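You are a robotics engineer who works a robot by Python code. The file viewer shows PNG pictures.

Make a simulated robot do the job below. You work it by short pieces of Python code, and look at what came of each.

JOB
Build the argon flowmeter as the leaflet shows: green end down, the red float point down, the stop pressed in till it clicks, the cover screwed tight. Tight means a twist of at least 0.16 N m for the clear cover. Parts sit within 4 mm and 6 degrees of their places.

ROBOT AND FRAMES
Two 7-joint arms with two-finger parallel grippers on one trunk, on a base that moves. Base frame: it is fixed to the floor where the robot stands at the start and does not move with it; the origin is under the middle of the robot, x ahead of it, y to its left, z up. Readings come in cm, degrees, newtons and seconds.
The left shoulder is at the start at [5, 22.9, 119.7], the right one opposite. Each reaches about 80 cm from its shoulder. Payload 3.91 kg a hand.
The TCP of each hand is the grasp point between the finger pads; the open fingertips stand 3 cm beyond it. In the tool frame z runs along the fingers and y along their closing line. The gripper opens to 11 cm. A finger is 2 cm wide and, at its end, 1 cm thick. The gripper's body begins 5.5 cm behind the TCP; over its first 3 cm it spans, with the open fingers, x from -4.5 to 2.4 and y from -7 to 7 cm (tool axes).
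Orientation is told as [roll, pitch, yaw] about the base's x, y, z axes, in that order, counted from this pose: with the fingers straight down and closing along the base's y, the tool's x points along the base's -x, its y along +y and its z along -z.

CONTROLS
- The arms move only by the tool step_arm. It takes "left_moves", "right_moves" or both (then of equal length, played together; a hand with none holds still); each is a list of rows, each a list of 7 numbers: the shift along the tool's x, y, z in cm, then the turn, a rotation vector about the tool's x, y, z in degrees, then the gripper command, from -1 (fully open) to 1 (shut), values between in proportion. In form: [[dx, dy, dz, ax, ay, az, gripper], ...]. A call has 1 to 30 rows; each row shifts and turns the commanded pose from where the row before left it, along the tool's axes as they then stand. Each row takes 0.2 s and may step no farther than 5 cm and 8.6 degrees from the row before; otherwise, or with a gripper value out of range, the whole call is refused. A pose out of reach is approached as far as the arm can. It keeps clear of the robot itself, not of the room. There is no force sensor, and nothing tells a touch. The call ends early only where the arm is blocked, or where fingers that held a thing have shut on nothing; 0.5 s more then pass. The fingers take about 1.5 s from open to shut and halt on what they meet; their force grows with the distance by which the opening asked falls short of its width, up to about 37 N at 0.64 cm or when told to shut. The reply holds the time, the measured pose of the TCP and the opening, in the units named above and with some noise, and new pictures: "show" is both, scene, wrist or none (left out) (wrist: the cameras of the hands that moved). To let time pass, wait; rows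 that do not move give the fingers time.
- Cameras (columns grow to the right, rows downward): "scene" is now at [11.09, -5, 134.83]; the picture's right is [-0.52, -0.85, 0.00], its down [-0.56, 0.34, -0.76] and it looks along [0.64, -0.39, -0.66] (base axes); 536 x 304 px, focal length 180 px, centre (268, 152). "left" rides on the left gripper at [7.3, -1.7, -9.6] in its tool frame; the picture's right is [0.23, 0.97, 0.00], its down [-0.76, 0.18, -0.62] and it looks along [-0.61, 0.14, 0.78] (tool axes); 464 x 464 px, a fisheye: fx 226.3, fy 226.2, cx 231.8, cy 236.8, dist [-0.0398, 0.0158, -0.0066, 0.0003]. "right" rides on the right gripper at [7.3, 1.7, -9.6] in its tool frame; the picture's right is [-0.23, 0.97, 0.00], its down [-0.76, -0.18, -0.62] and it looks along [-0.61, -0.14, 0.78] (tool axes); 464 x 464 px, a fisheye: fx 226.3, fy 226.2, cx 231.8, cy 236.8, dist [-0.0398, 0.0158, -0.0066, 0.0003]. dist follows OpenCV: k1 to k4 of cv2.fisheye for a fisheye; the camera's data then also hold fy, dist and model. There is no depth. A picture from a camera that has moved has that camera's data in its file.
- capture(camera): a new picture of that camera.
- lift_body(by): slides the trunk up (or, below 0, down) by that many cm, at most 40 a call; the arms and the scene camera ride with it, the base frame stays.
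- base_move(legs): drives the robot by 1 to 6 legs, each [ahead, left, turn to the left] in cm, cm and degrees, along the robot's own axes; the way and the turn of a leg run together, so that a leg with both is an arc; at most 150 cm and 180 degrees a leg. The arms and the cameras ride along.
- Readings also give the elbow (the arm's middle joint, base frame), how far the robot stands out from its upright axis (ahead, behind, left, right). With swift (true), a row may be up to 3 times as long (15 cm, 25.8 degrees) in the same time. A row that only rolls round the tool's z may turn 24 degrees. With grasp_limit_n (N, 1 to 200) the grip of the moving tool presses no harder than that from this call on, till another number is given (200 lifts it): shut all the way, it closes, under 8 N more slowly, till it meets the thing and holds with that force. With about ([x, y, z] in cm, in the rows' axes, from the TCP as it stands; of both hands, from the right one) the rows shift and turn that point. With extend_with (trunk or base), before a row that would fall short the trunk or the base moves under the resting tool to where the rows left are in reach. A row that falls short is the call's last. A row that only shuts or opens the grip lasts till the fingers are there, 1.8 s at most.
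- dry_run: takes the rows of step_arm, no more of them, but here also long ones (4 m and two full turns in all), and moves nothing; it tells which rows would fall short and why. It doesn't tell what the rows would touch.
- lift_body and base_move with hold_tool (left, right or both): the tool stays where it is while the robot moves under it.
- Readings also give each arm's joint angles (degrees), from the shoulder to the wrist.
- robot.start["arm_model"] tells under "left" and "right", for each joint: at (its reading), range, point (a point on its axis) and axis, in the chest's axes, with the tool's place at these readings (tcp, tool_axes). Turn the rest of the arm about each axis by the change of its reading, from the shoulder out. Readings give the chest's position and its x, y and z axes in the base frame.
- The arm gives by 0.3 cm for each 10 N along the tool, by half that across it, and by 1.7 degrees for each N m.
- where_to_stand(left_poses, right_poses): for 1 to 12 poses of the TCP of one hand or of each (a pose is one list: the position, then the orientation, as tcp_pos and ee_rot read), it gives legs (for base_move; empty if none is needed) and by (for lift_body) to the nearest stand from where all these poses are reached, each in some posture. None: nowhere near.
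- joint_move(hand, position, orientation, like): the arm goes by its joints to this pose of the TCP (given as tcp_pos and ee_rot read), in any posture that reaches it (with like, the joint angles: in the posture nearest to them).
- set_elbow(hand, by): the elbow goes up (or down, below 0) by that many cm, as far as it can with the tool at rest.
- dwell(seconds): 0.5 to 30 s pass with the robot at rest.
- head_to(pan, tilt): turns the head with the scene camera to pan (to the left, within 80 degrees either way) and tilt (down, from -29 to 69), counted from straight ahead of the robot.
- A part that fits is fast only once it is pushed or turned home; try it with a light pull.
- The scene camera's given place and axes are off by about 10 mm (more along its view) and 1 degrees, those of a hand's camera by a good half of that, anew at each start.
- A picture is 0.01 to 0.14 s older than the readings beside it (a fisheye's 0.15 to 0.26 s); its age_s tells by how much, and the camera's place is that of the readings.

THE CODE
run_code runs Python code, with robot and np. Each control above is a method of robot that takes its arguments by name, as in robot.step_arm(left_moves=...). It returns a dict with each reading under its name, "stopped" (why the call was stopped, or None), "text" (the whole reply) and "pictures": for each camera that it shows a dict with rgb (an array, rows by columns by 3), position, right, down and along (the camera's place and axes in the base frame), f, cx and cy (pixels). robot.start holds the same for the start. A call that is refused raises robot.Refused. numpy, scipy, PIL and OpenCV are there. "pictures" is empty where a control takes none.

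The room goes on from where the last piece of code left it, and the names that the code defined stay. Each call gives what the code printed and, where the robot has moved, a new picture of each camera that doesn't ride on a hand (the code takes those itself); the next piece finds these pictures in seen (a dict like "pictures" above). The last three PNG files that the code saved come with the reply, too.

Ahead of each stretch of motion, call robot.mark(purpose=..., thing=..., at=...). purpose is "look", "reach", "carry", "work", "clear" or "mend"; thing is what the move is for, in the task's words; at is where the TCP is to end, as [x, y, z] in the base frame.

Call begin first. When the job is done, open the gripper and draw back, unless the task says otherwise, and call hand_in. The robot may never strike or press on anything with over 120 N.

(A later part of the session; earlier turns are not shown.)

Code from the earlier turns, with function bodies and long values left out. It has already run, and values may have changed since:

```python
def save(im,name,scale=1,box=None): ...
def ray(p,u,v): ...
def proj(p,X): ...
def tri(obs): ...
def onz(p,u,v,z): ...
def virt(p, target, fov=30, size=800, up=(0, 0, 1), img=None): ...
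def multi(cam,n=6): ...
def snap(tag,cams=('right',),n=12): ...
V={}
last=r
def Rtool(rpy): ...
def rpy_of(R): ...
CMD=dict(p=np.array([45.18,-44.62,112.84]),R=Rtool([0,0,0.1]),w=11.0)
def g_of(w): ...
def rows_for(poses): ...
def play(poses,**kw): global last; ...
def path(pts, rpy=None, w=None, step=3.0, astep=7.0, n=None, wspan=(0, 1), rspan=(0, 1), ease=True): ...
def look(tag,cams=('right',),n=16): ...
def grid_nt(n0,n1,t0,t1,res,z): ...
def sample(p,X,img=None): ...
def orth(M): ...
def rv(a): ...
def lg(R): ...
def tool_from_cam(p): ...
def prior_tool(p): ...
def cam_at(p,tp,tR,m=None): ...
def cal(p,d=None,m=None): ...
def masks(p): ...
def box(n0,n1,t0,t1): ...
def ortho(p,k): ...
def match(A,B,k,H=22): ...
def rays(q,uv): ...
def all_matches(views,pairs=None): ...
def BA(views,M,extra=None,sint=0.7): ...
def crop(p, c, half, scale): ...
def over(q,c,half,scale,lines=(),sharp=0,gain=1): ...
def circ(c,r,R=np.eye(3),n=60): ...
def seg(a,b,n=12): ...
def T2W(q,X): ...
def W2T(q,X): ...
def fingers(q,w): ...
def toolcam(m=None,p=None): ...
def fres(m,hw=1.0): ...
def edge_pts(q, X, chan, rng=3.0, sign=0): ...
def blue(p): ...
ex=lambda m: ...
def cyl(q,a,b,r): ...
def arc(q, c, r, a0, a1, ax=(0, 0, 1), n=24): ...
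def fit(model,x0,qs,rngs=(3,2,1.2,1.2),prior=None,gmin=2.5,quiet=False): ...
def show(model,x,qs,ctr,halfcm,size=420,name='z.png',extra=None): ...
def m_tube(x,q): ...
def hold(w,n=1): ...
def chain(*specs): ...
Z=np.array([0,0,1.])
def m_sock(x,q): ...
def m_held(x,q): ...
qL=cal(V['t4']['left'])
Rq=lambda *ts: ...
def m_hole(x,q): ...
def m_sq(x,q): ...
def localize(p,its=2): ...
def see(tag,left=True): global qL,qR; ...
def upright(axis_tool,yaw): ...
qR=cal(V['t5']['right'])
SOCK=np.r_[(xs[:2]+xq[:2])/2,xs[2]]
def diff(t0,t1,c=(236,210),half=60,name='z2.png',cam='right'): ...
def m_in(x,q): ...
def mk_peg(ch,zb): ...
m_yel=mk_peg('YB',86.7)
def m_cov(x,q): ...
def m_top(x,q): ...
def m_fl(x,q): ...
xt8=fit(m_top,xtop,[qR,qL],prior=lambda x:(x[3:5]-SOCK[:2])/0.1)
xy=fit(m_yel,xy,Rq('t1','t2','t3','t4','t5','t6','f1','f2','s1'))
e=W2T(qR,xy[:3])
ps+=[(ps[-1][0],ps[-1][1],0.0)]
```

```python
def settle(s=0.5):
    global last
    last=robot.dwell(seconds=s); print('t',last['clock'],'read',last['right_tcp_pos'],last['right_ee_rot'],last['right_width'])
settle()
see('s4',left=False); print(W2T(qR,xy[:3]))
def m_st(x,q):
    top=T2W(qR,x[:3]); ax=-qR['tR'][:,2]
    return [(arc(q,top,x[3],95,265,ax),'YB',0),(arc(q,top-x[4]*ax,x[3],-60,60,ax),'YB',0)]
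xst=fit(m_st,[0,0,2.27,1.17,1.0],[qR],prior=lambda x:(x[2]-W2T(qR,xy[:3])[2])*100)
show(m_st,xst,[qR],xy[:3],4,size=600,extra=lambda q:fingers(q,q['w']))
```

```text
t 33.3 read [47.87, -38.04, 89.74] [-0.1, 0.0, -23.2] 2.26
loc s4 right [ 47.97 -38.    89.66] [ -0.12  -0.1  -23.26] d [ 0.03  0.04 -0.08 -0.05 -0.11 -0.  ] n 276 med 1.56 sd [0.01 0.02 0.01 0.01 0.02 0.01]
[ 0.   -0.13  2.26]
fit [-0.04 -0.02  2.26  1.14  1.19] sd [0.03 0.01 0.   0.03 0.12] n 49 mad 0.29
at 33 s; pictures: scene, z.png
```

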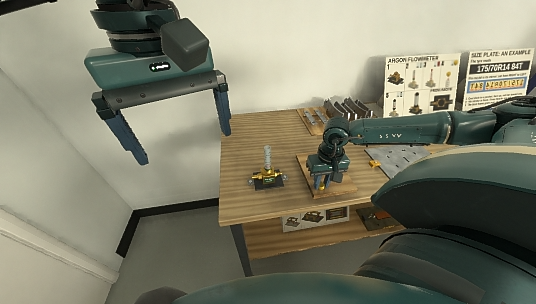

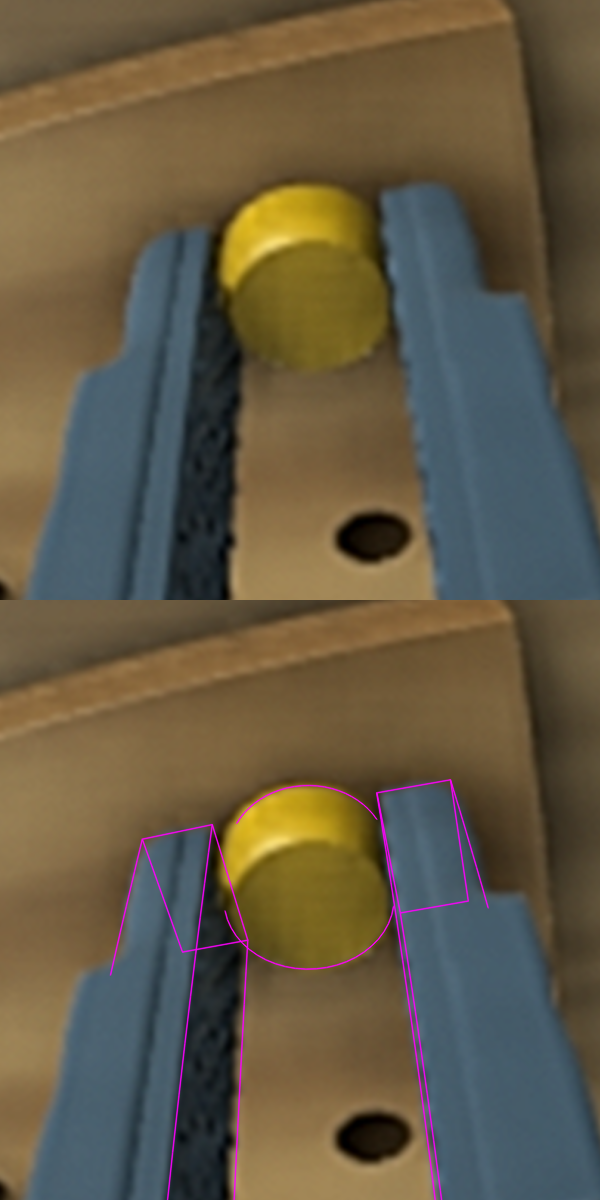

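```python
def m_top2(x,q):
    if q['tag'] in('s1','s2') and q['cam']=='right':
        top=x[:3]; bot=np.array([x[3],x[4],SOCK[2]]); ax=(top-bot)/np.linalg.norm(top-bot); c=cyl(q,bot+0.25*ax,bot+.6*ax,1.1)
        return [(c[0][::3],'RG',0),(c[1][::3],'RG',0)]
    return m_top(x,q)
xtop=fit(m_top2,xt8,[cal(V['f8']['right']),cal(V['s1']['left']),cal(V['s1']['right']),cal(V['s2']['right'])],prior=lambda x:(x[3:5]-x[:2])/0.02)
TOP=xtop[:3].copy()
robot.mark(purpose='carry',thing='yellow stop',at=[round(TOP[0],2),round(TOP[1],2),103.2])
p0=CMD['p'].copy()+[-0.03,-0.08,0]; pg=np.r_[TOP[:2],105.3]
ps=chain(([p0+2.2*Z],dict(n=3,ease=False)),([p0+17*Z,[54,-32,109],pg+4*Z,pg],dict(step=3.2,rpy=[0,0,-23.5])))
print(np.array([p[0] for p in ps])[-7:])
play(ps); settle()
see('s5')
xst=fit(m_st,xst,[qR],prior=lambda x:(x[2]-2.26)*100)
st=np.array([xst[0],xst[1],4.3])
print('plug-top',T2W(qR,st)-TOP)
fit(m_hole,[47.92,-38.12,.7],[qR])
show(m_top,xtop,[qR,qL],TOP+Z,3.5,size=600,extra=lambda q:[circ(TOP,.68),(circ(T2W(qR,st*[1,1,0]+[0,0,W2T(qR,TOP)[2]]),.6),(0,255,255))]+[m[0] for m in m_st(xst,q)])
sv=multi('scene',16); save(crop(sv,(268,145),20,16),'s.png')
```

```text
fit [ 61.07 -25.62  99.84  61.07 -25.66] sd [0.02 0.02 0.05 0.02 0.01] n 156 mad 0.20
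[[ 52.5  -33.64 106.02]
 [ 54.38 -31.84 107.22]
 [ 56.31 -30.03 107.83]
 [ 58.11 -28.34 107.92]
 [ 59.66 -26.91 107.5 ]
 [ 60.74 -25.92 106.55]
 [ 61.07 -25.62 105.3 ]]
t 37.0 stop None cmd [ 61.07 -25.62 105.3 ] [  0.    0.  -23.5] err [ 0.25 -0.01 -0.27] [-0.3  0.1  0.2] w 2.26 j [82.6, 52.6, -72.3, 102.3, -92.0, 102.7, -107.8]
t 37.5 read [61.35, -25.65, 105.07] [-0.3, 0.1, -23.3] 2.26
loc s5 right [ 61.27 -25.64 105.02] [ -0.29   0.04 -23.37] d [-0.02  0.02 -0.08 -0.02 -0.03  0.01] n 618 med 1.30 sd [0.   0.01 0.   0.01 0.01 0.  ]
loc s5 left [ 50.1   -4.89 120.62] [-0.   -0.03  0.23] d [-0.11  0.05 -0.08  0.06  0.06 -0.12] n 233 med 0.88 sd [0.02 0.02 0.03 0.02 0.02 0.02]
fit [-0.04 -0.03  2.26  1.12  1.19] sd [0.03 0.01 0.   0.02 0.11] n 49 mad 0.27
plug-top [ 0.22 -0.08  0.88]
fit [ 47.9  -38.17   0.69] sd [0.01 0.01 0.01] n 60 mad 0.00
at 37 s; pictures: scene, z.png, s.png
```

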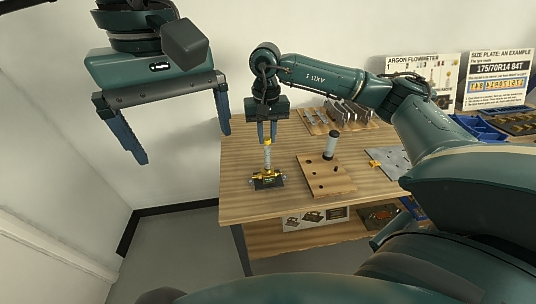

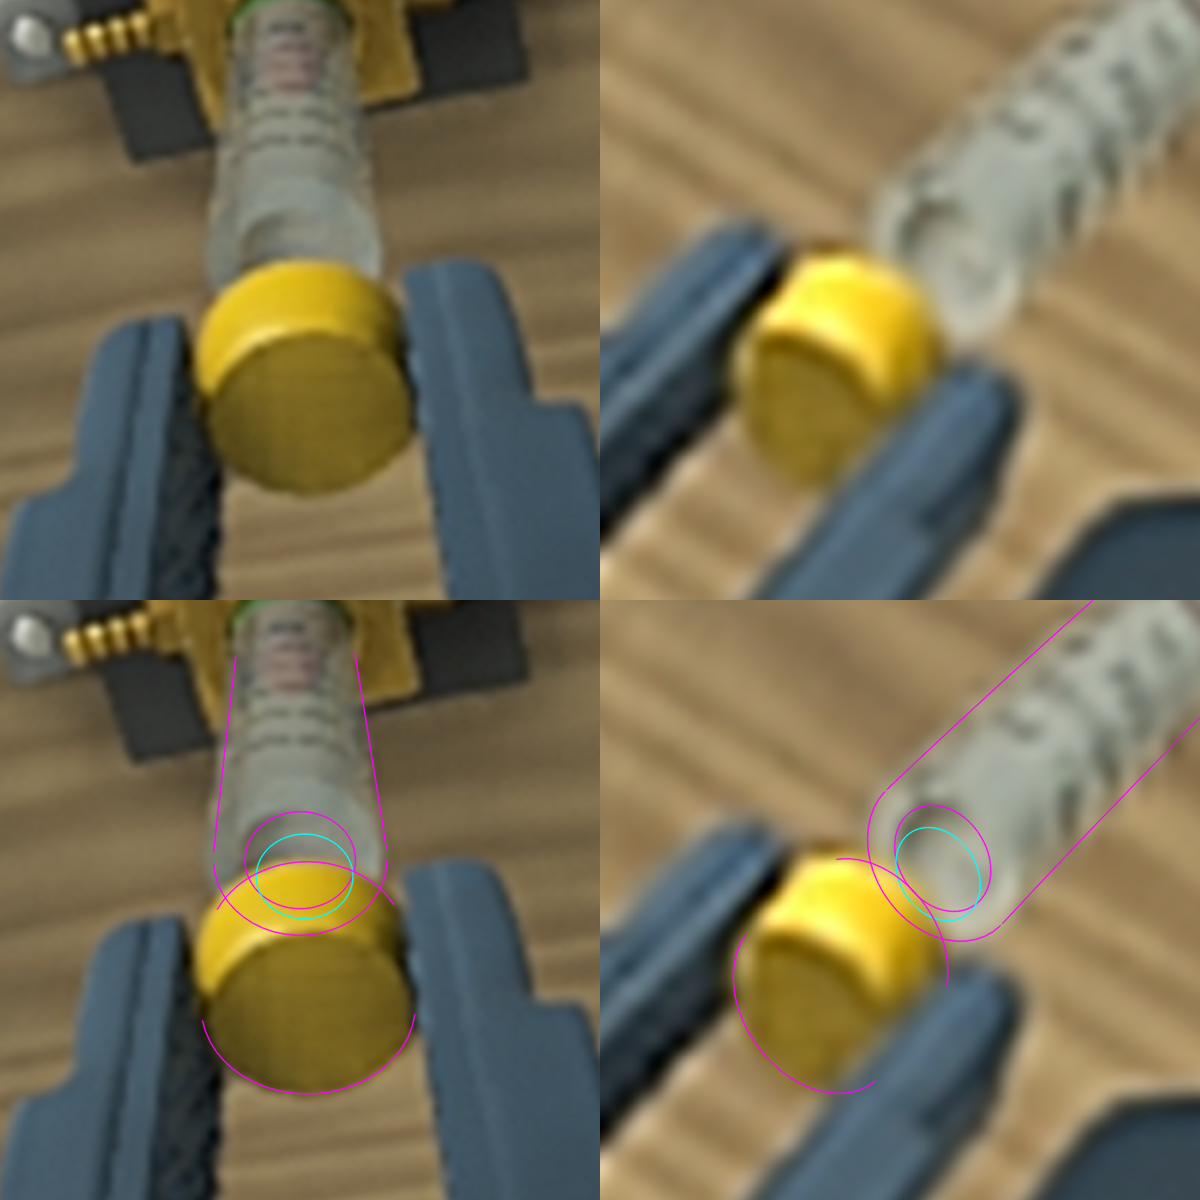

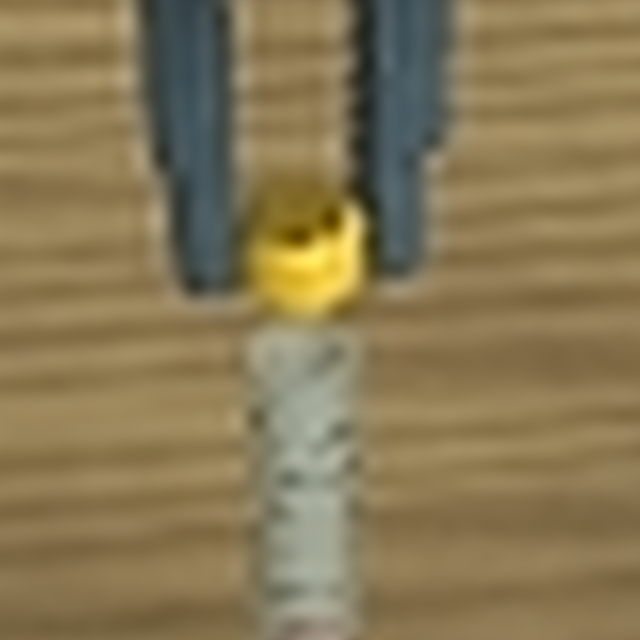

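```python
def m_top3(x,q):
    m=m_top2(x,q)
    return m[:2] if q['tag'] in('s5','s6','s7') else m
xtop=fit(m_top3,xtop,[cal(V['f8']['right']),cal(V['s1']['left']),cal(V['s1']['right']),cal(V['s2']['right']),qR],prior=lambda x:(x[3:5]-x[:2])/0.02)
TOP=xtop[:3].copy(); st=np.array([-0.02,-0.04,4.1])
e=T2W(qR,st)-TOP; print(e)
play(path([CMD['p']+[-0.6*e[0],-0.6*e[1],-0.9]],n=3)); settle()
see('s6')
print('plug-top',T2W(qR,st)-TOP)
def showstop(): show(m_top,xtop,[qR,qL],TOP+Z*.5,3.5,size=600,extra=lambda q:[circ(TOP,.68),(circ(T2W(qR,st*[1,1,0]+[0,0,W2T(qR,TOP)[2]]),.6),(0,255,255))]+[m[0] for m in m_st(xst,q)])
showstop()
```

```text
fit [ 61.05 -25.63  99.85  61.04 -25.68] sd [0.02 0.03 0.05 0.02 0.01] n 194 mad 0.30
[ 0.22 -0.07  1.07]
t 38.3 stop None cmd [ 61.14 -25.6  104.12] [ -0.29   0.04 -23.37] err [-0.12  0.03 -0.06] [-0.01  0.06  0.07] w 2.26 j [81.6, 53.0, -72.7, 102.8, -92.6, 101.7, -107.8]
t 38.8 read [61.03, -25.56, 104.06] [-0.3, 0.1, -23.3] 2.26
loc s6 right [ 61.12 -25.62 104.11] [ -0.31   0.05 -23.37] d [ 0.04 -0.04 -0.04 -0.02 -0.01 -0.  ] n 604 med 1.24 sd [0.   0.01 0.   0.01 0.01 0.  ]
loc s6 left [ 50.09  -4.88 120.61] [-0.   -0.06  0.24] d [-0.12  0.06 -0.09  0.06  0.03 -0.1 ] n 224 med 0.92 sd [0.02 0.02 0.03 0.02 0.03 0.02]
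plug-top [ 0.06 -0.05  0.16]
at 39 s; pictures: scene, z.png
```

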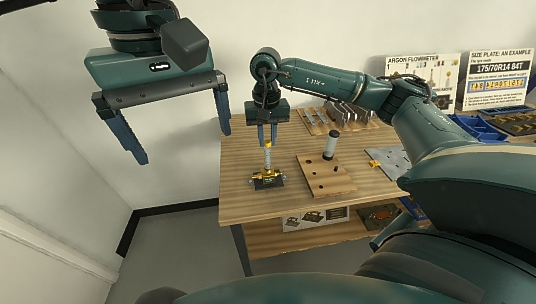

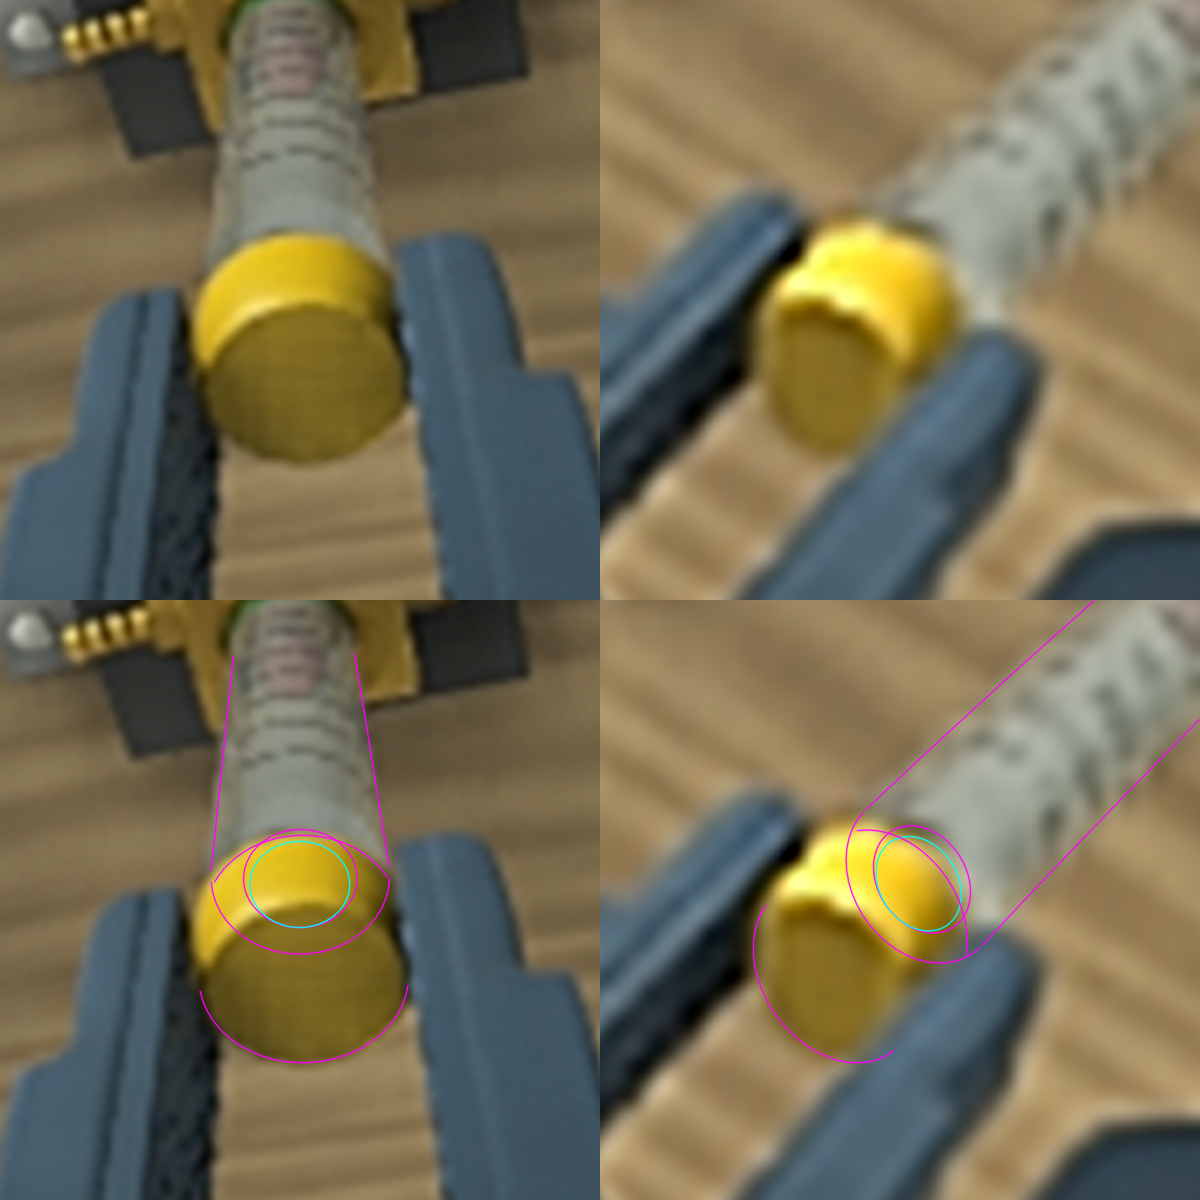

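```python
pg=CMD['p']+[-0.04,0.0,-0.95]
robot.mark(purpose='work',thing='yellow stop',at=pg.round(2).tolist())
play(path([pg],n=4)); settle()
def peek(tag):
    sv=dict(CMD); see(tag); CMD.update(sv); print('give',qR['tp']-CMD['p'],lg(qR['tR']@CMD['R'].T))
peek('s7')
x2=fit(m_st,xst,[qR],prior=lambda x:(x[0]-xst[0])*100); print('head top z',T2W(qR,x2[:3])-TOP)
showstop(); diff('s6','s7',(236,200),45)
```

```text
t 40.1 stop None cmd [ 61.08 -25.62 103.16] [ -0.31   0.05 -23.37] err [-0.15  0.04  0.18] [0.01 0.05 0.07] w 2.26 j [80.6, 53.3, -73.1, 103.6, -93.4, 100.7, -107.5]
t 40.6 read [60.98, -25.57, 103.37] [-0.3, 0.1, -23.3] 2.26
loc s7 right [ 60.94 -25.55 103.2 ] [ -0.31   0.04 -23.37] d [ 0.03  0.06 -0.17 -0.01 -0.04 -0.01] n 585 med 1.21 sd [0.   0.01 0.   0.01 0.01 0.  ]
loc s7 left [ 50.09  -4.89 120.62] [ 0.01 -0.04  0.24] d [-0.12  0.04 -0.09  0.07  0.05 -0.1 ] n 219 med 0.99 sd [0.02 0.02 0.03 0.02 0.03 0.02]
give [-0.14  0.07  0.04] [-0. -0.  0.]
fit [-0.04 -0.03  2.3   1.15  1.1 ] sd [0.01 0.01 0.05 0.03 0.1 ] n 49 mad 0.21
head top z [-0.09  0.03  1.06]
at 41 s; pictures: scene, z.png, z2.png
```

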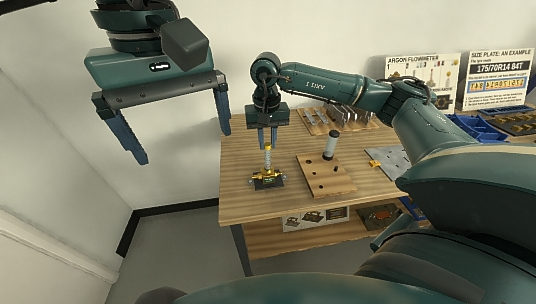

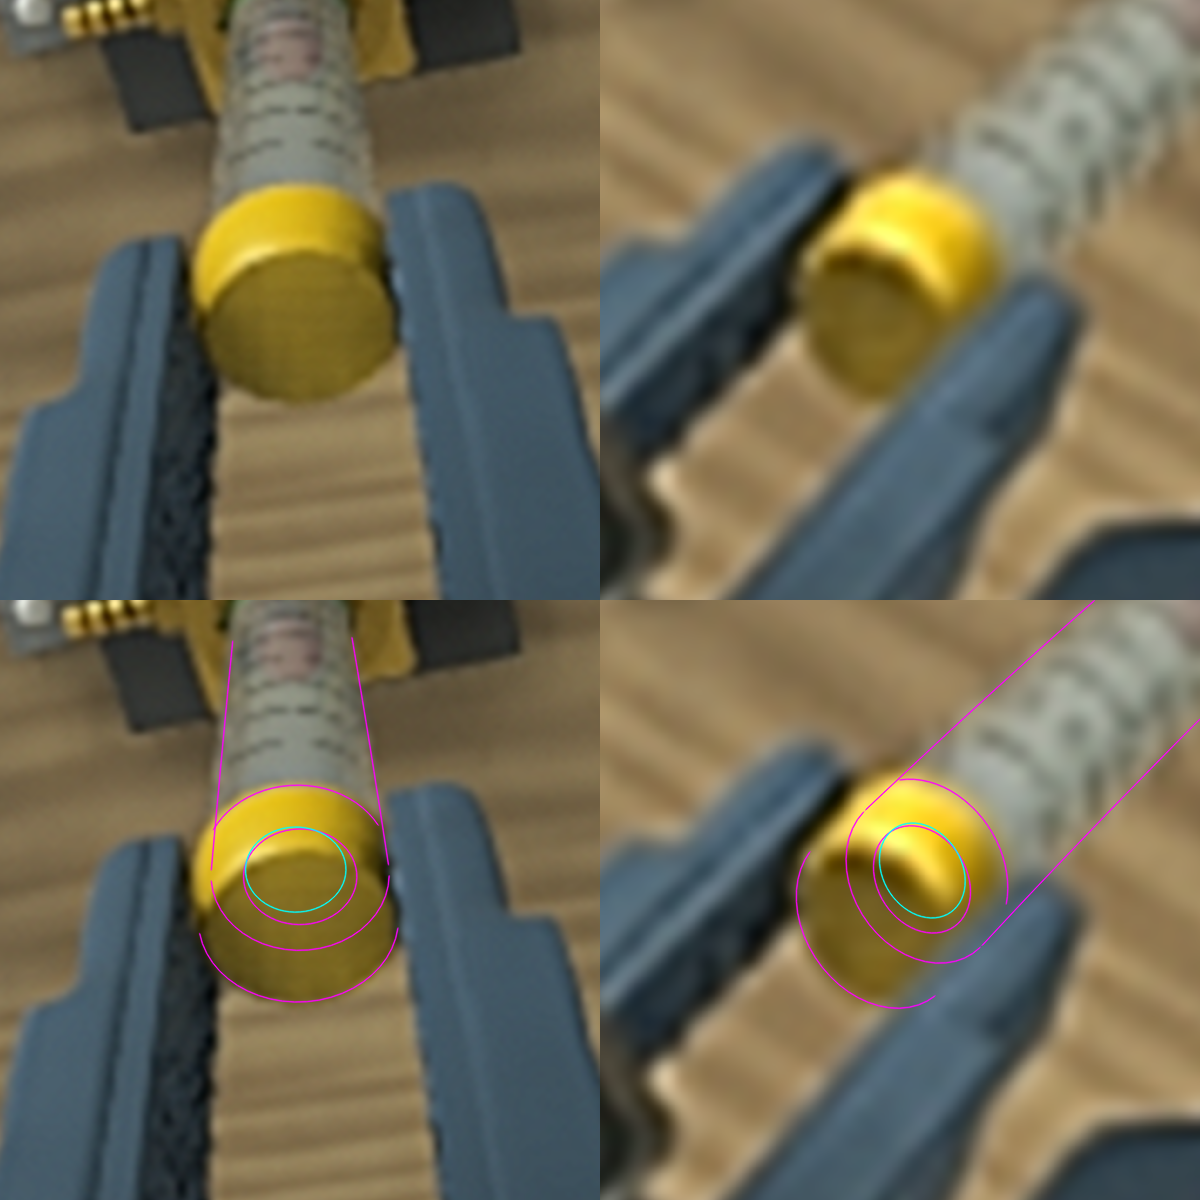

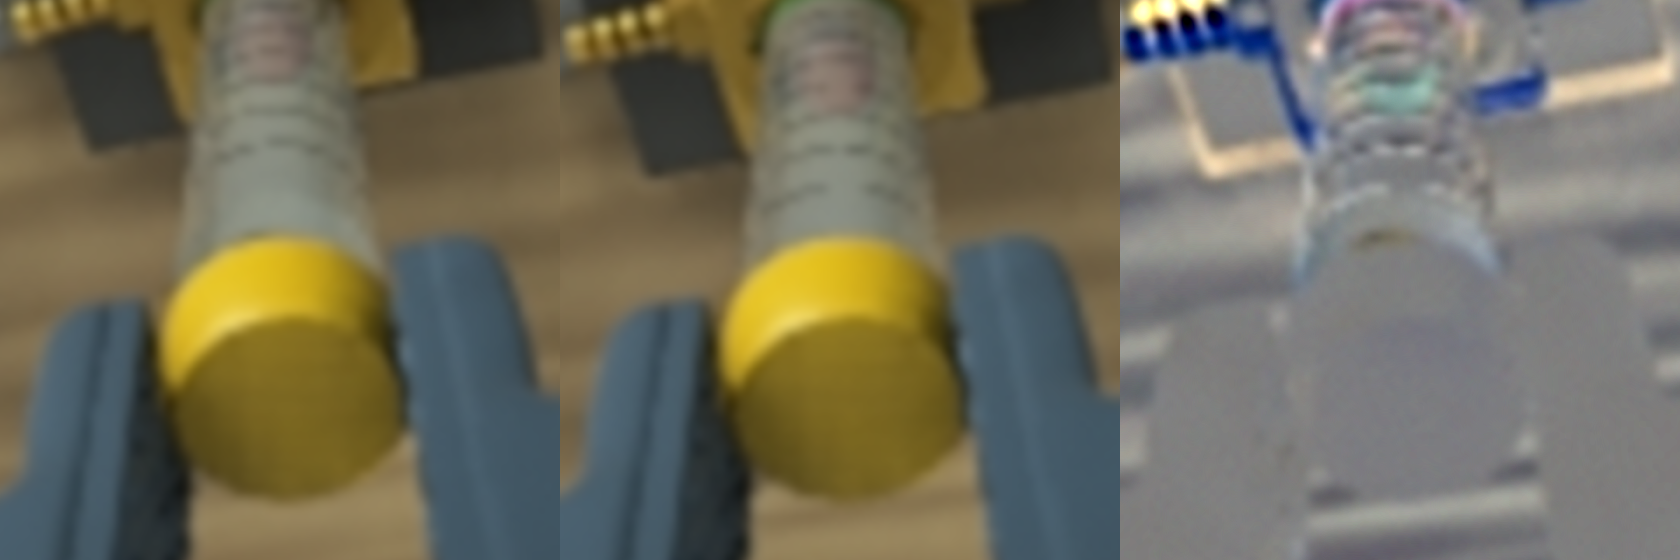

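```python
pg=CMD['p']+[0,0,-0.75]
robot.mark(purpose='work',thing='yellow stop',at=pg.round(2).tolist())
play(path([pg],n=4)); settle()
peek('s8')
x2=fit(m_st,xst,[qR],prior=lambda x:(x[0]-xst[0])*100); print('head top z',T2W(qR,x2[:3])-TOP)
showstop(); diff('s7','s8',(236,200),45); diff('s7','s8',proj(qL,TOP-3*Z),25,'z3.png','left')
```

```text
t 41.7 stop None cmd [ 61.08 -25.62 102.41] [ -0.31   0.05 -23.37] err [-0.11 -0.12  0.66] [ 0.71 -0.15  0.07] w 2.26 j [80.1, 53.5, -72.9, 103.2, -93.5, 100.0, -108.0]
t 42.2 read [60.97, -25.74, 103.07] [0.4, 0.0, -23.3] 2.26
loc s8 right [ 61.06 -25.6  103.01] [  0.27   0.04 -23.39] d [ 0.06  0.09 -0.05 -0.05  0.03 -0.01] n 583 med 1.21 sd [0.   0.01 0.   0.01 0.01 0.  ]
loc s8 left [ 50.02  -4.85 120.61] [-0.03 -0.09  0.24] d [ 0.01  0.02 -0.05 -0.01 -0.03 -0.01] n 218 med 0.97 sd [0.02 0.02 0.03 0.02 0.03 0.02]
give [-0.02  0.01  0.6 ] [ 0.53 -0.24 -0.02]
fit [-0.04 -0.02  2.28  1.15  1.13] sd [0.01 0.01 0.05 0.03 0.11] n 49 mad 0.20
head top z [ 0.04 -0.    0.89]
at 42 s; pictures: scene, z.png, z2.png, z3.png
```

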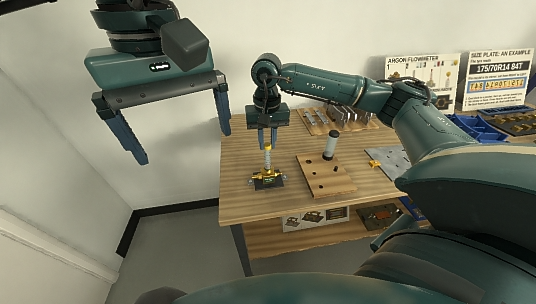

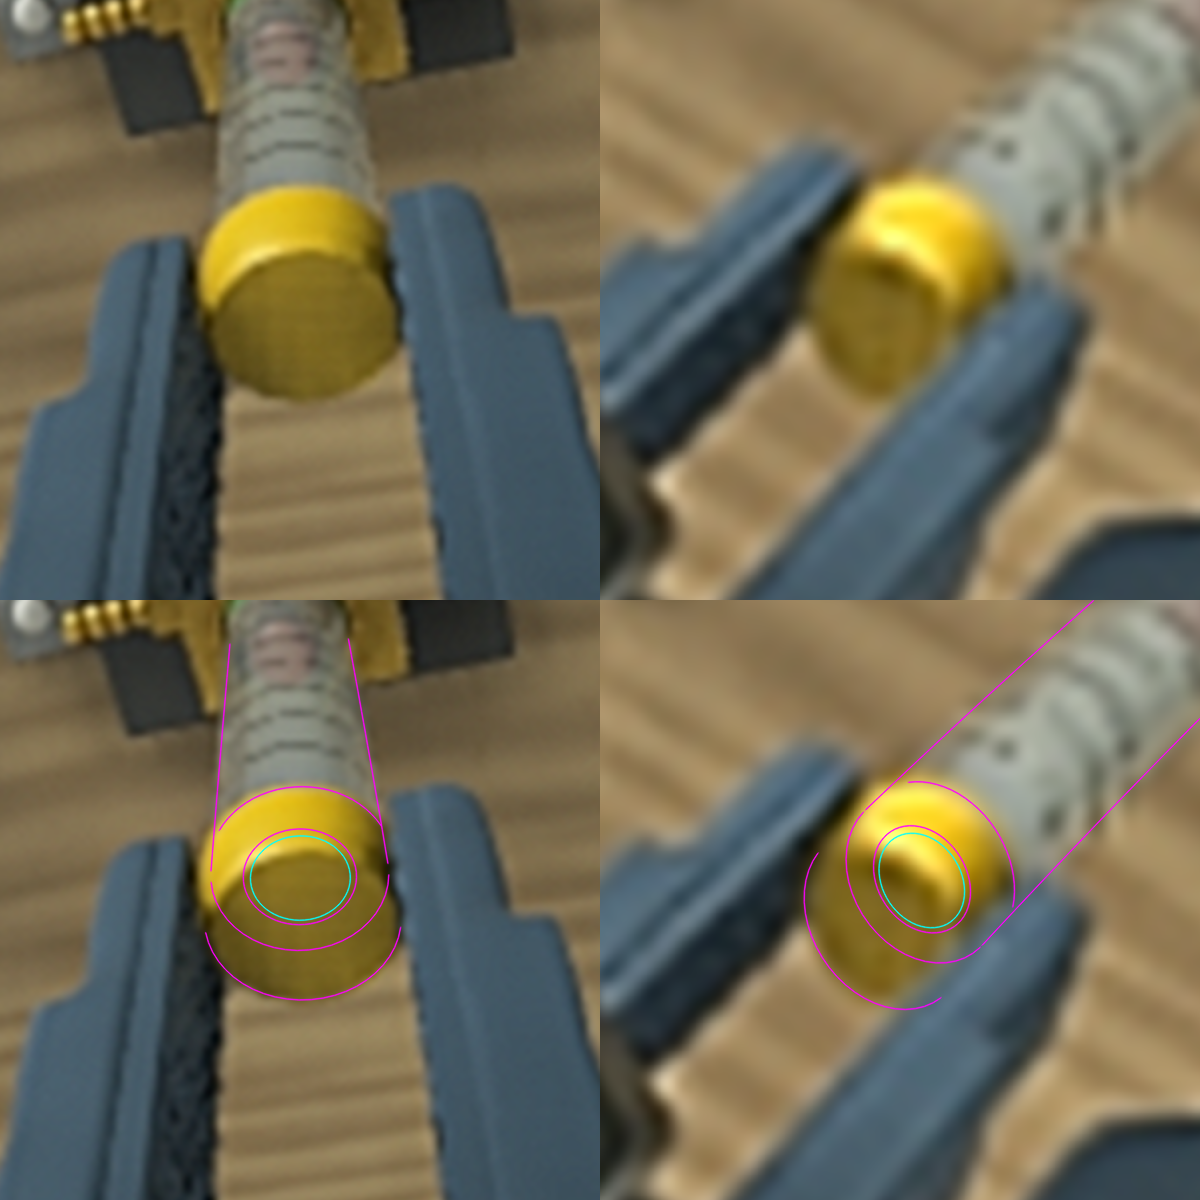

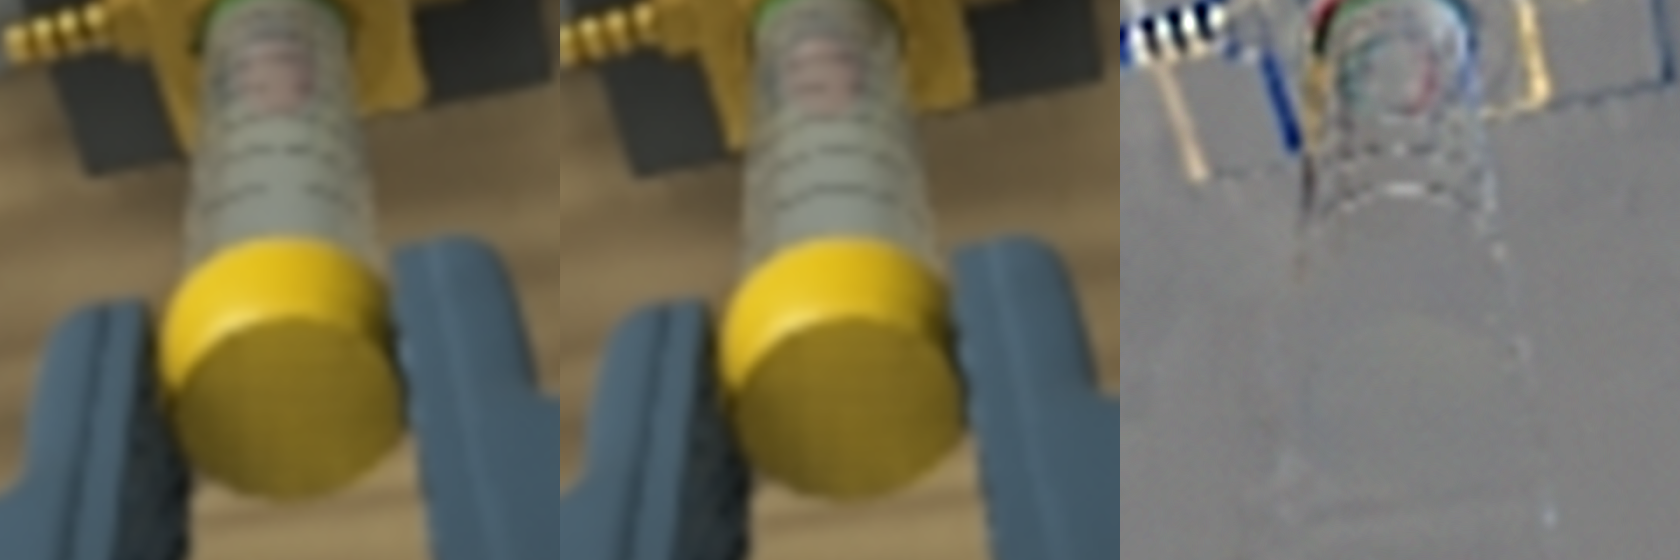

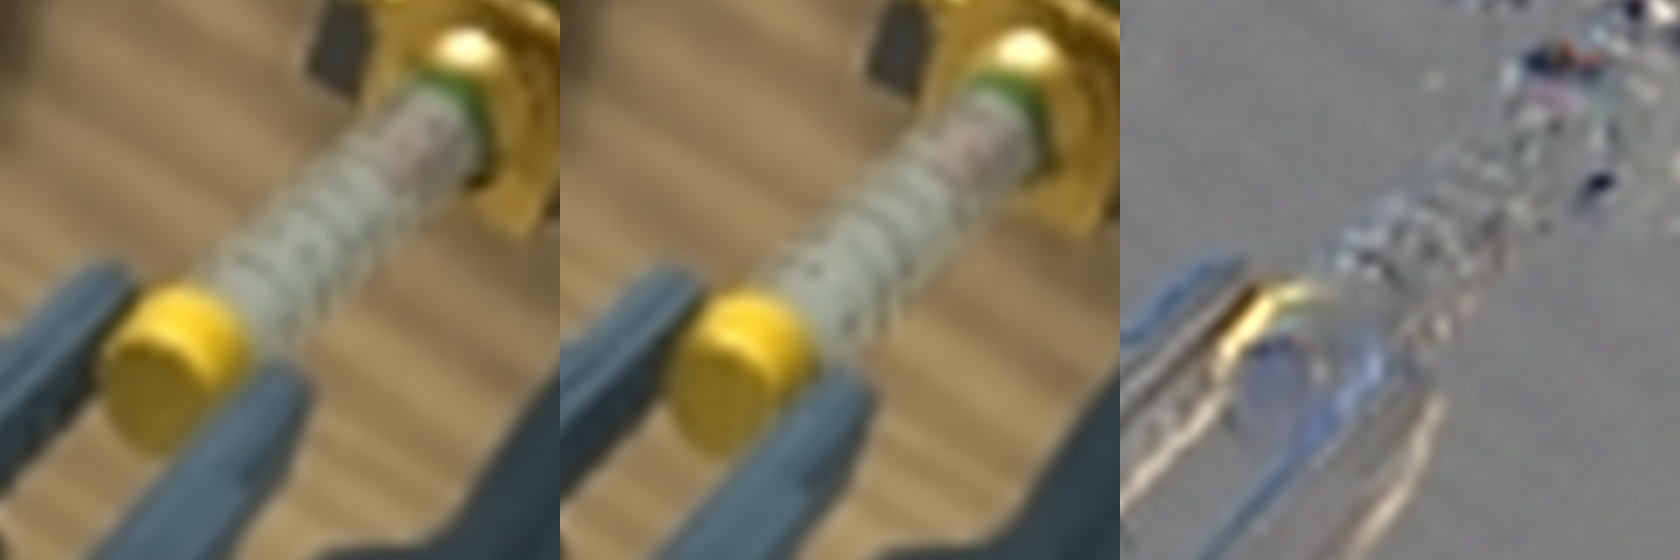

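```python
pg=CMD['p'].copy(); pg[2]=103.6
robot.mark(purpose='work',thing='yellow stop',at=pg.round(2).tolist())
play(path([pg],n=3)); settle()
peek('s9')
diff('s8','s9',(236,190),50); diff('s8','s9',proj(qL,TOP-3*Z),25,'z3.png','left')
```

```text
t 43.1 stop None cmd [ 61.08 -25.62 103.6 ] [ -0.31   0.05 -23.37] err [ 0.03 -0.06  0.26] [ 0.31  0.35 -0.03] w 2.26 j [80.9, 53.2, -72.6, 102.9, -92.8, 101.1, -107.9]
t 43.6 read [61.11, -25.67, 103.86] [0.0, 0.4, -23.4] 2.26
loc s9 right [ 61.12 -25.6  103.69] [  0.02   0.23 -23.37] d [-0.01  0.07 -0.16 -0.02 -0.11  0.04] n 593 med 1.22 sd [0.   0.01 0.   0.01 0.01 0.  ]
loc s9 left [ 50.09  -4.89 120.61] [-0.01 -0.07  0.23] d [ 0.01 -0.01 -0.04 -0.07 -0.06 -0.1 ] n 223 med 0.98 sd [0.02 0.02 0.03 0.02 0.03 0.02]
give [0.04 0.02 0.09] [ 0.37  0.03 -0.01]
at 44 s; pictures: scene, z2.png, z3.png
```

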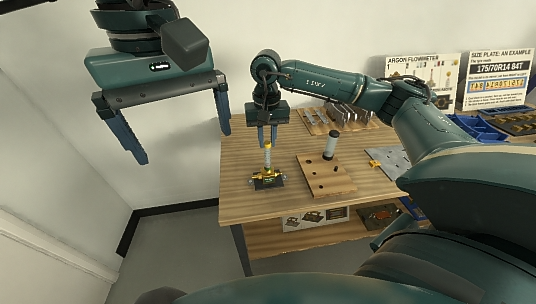

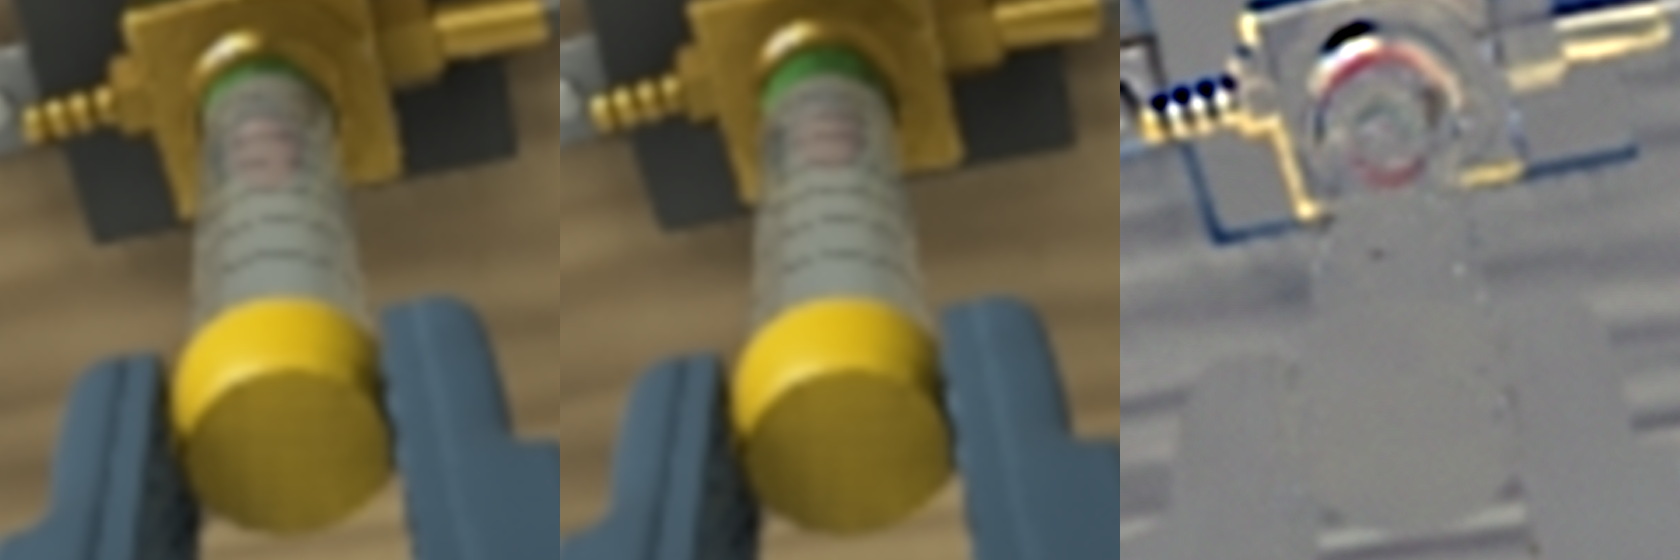

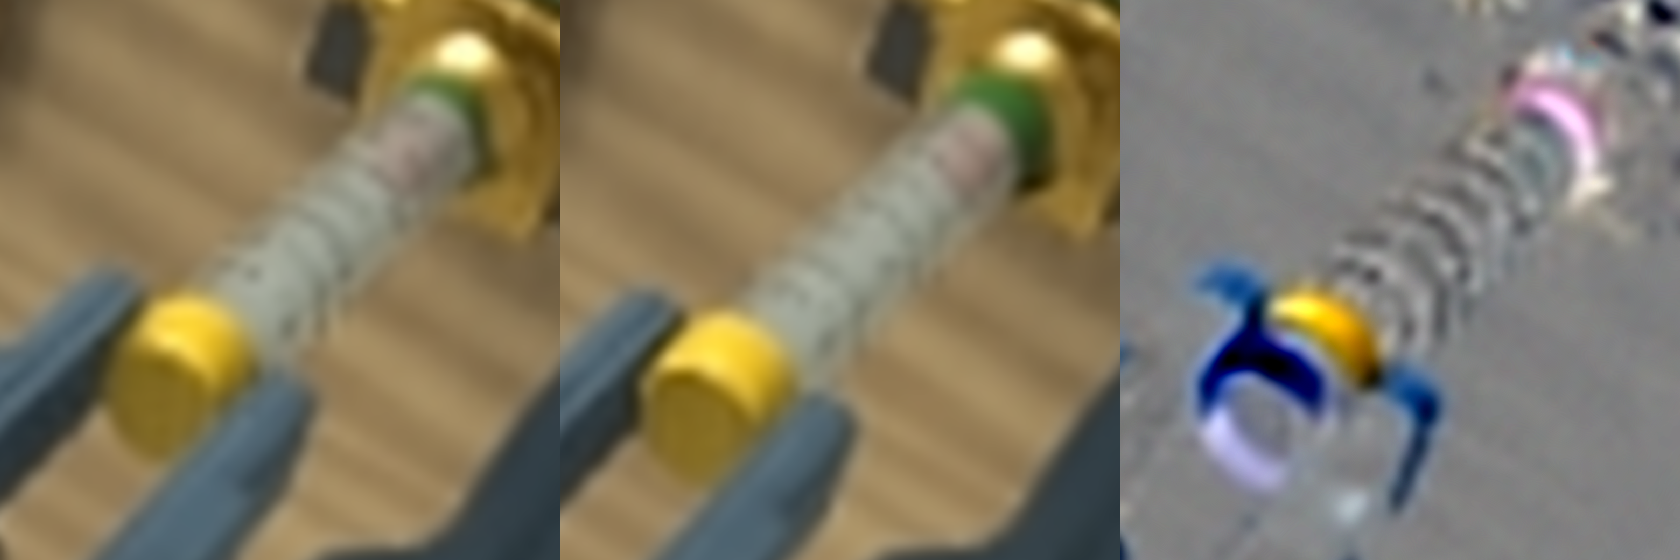

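```python
pg=CMD['p']+[-0.05,-0.04,0]; pg[2]=102.75
robot.mark(purpose='work',thing='yellow stop',at=pg.round(2).tolist())
play(path([pg],n=3))
robot.mark(purpose='clear',thing='yellow stop',at=(pg+2.5*Z).round(2).tolist())
play(hold(4.0)+[(pg+k*Z,CMD['R'].copy(),4.0) for k in(1.0,2.5)])
robot.mark(purpose='reach',thing='clear cover',at=[56.9,-50.41,97.4])
play(path([[60.5,-29,108],[56.9,-50.41,109],[56.9,-50.41,102.4]],rpy=[0,0,-15],w=5.8,step=3.4)); settle()
see('c1')
save(qR['rgb'],'r.png',2)
def m_cov(x,q):
    top=x[:3]; bot=np.array([x[0],x[1],86.4])
    c=cyl(q,bot+2.4*Z,top-1.8*Z,x[4])
    return [(arc(q,top,x[3],80,115,n=8),'Y',0),(arc(q,top,x[3],245,280,n=8),'Y',0),(c[0],'BR',0),(c[1],'BR',0),(arc(q,bot,x[5],-85,85),'Y',0),(arc(q,top-x[6]*Z,x[3],-70,70),'Y',0)]
qc=Rq('t2','t3','t4','s6','c1')
xc=fit(m_cov,[56.9,-50.41,97.6,1.8,1.74,1.95,0.6],qc); show(m_cov,xc,qc[::2],xc[:3]-4*Z,6,size=550,name='z.png')
print(W2T(qR,xc[:3]))
diff('s8','c1',proj(qL,TOP-3*Z),25,'z3.png','left')
```

```text
t 44.4 stop None cmd [ 61.03 -25.66 102.75] [ -0.31   0.05 -23.37] err [-0.1  -0.03  0.29] [0.51 0.15 0.17] w 2.26 j [80.1, 53.5, -72.8, 103.2, -93.4, 100.2, -108.1]
t 45.9 stop None cmd [ 61.03 -25.66 105.25] [ -0.31   0.05 -23.37] err [-0.12  0.03  0.16] [0.01 0.05 0.07] w 4.05 j [82.5, 52.7, -71.7, 102.7, -91.6, 103.4, -107.5]
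t 48.7 stop None cmd [ 56.9  -50.41 102.4 ] [  0.   0. -15.] err [-0.05  0.05  0.01] [ 0.4  0.3 -0.2] w 5.73 j [74.5, 80.6, -69.2, 89.9, -92.0, 95.5, -155.9]
t 49.2 read [56.86, -50.34, 102.44] [0.4, 0.2, -15.2] 5.73
loc c1 right [ 56.91 -50.34 102.21] [  0.43   0.22 -15.33] d [ 0.01  0.03 -0.24  0.04  0.02 -0.04] n 733 med 1.12 sd [0.   0.01 0.   0.01 0.01 0.  ]
loc c1 left [ 50.08  -4.91 120.6 ] [ 0.   -0.06  0.24] d [-0.   -0.03 -0.04 -0.05 -0.05 -0.1 ] n 314 med 1.08 sd [0.02 0.02 0.02 0.02 0.02 0.02]
fit [ 56.9  -50.49  97.96   1.8    1.78   1.99   0.76] sd [0.   0.01 0.02 0.01 0.   0.01 0.03] n 513 mad 0.20
[-0.05 -0.17  4.25]
at 49 s; pictures: scene, r.png, z.png, z3.png
```

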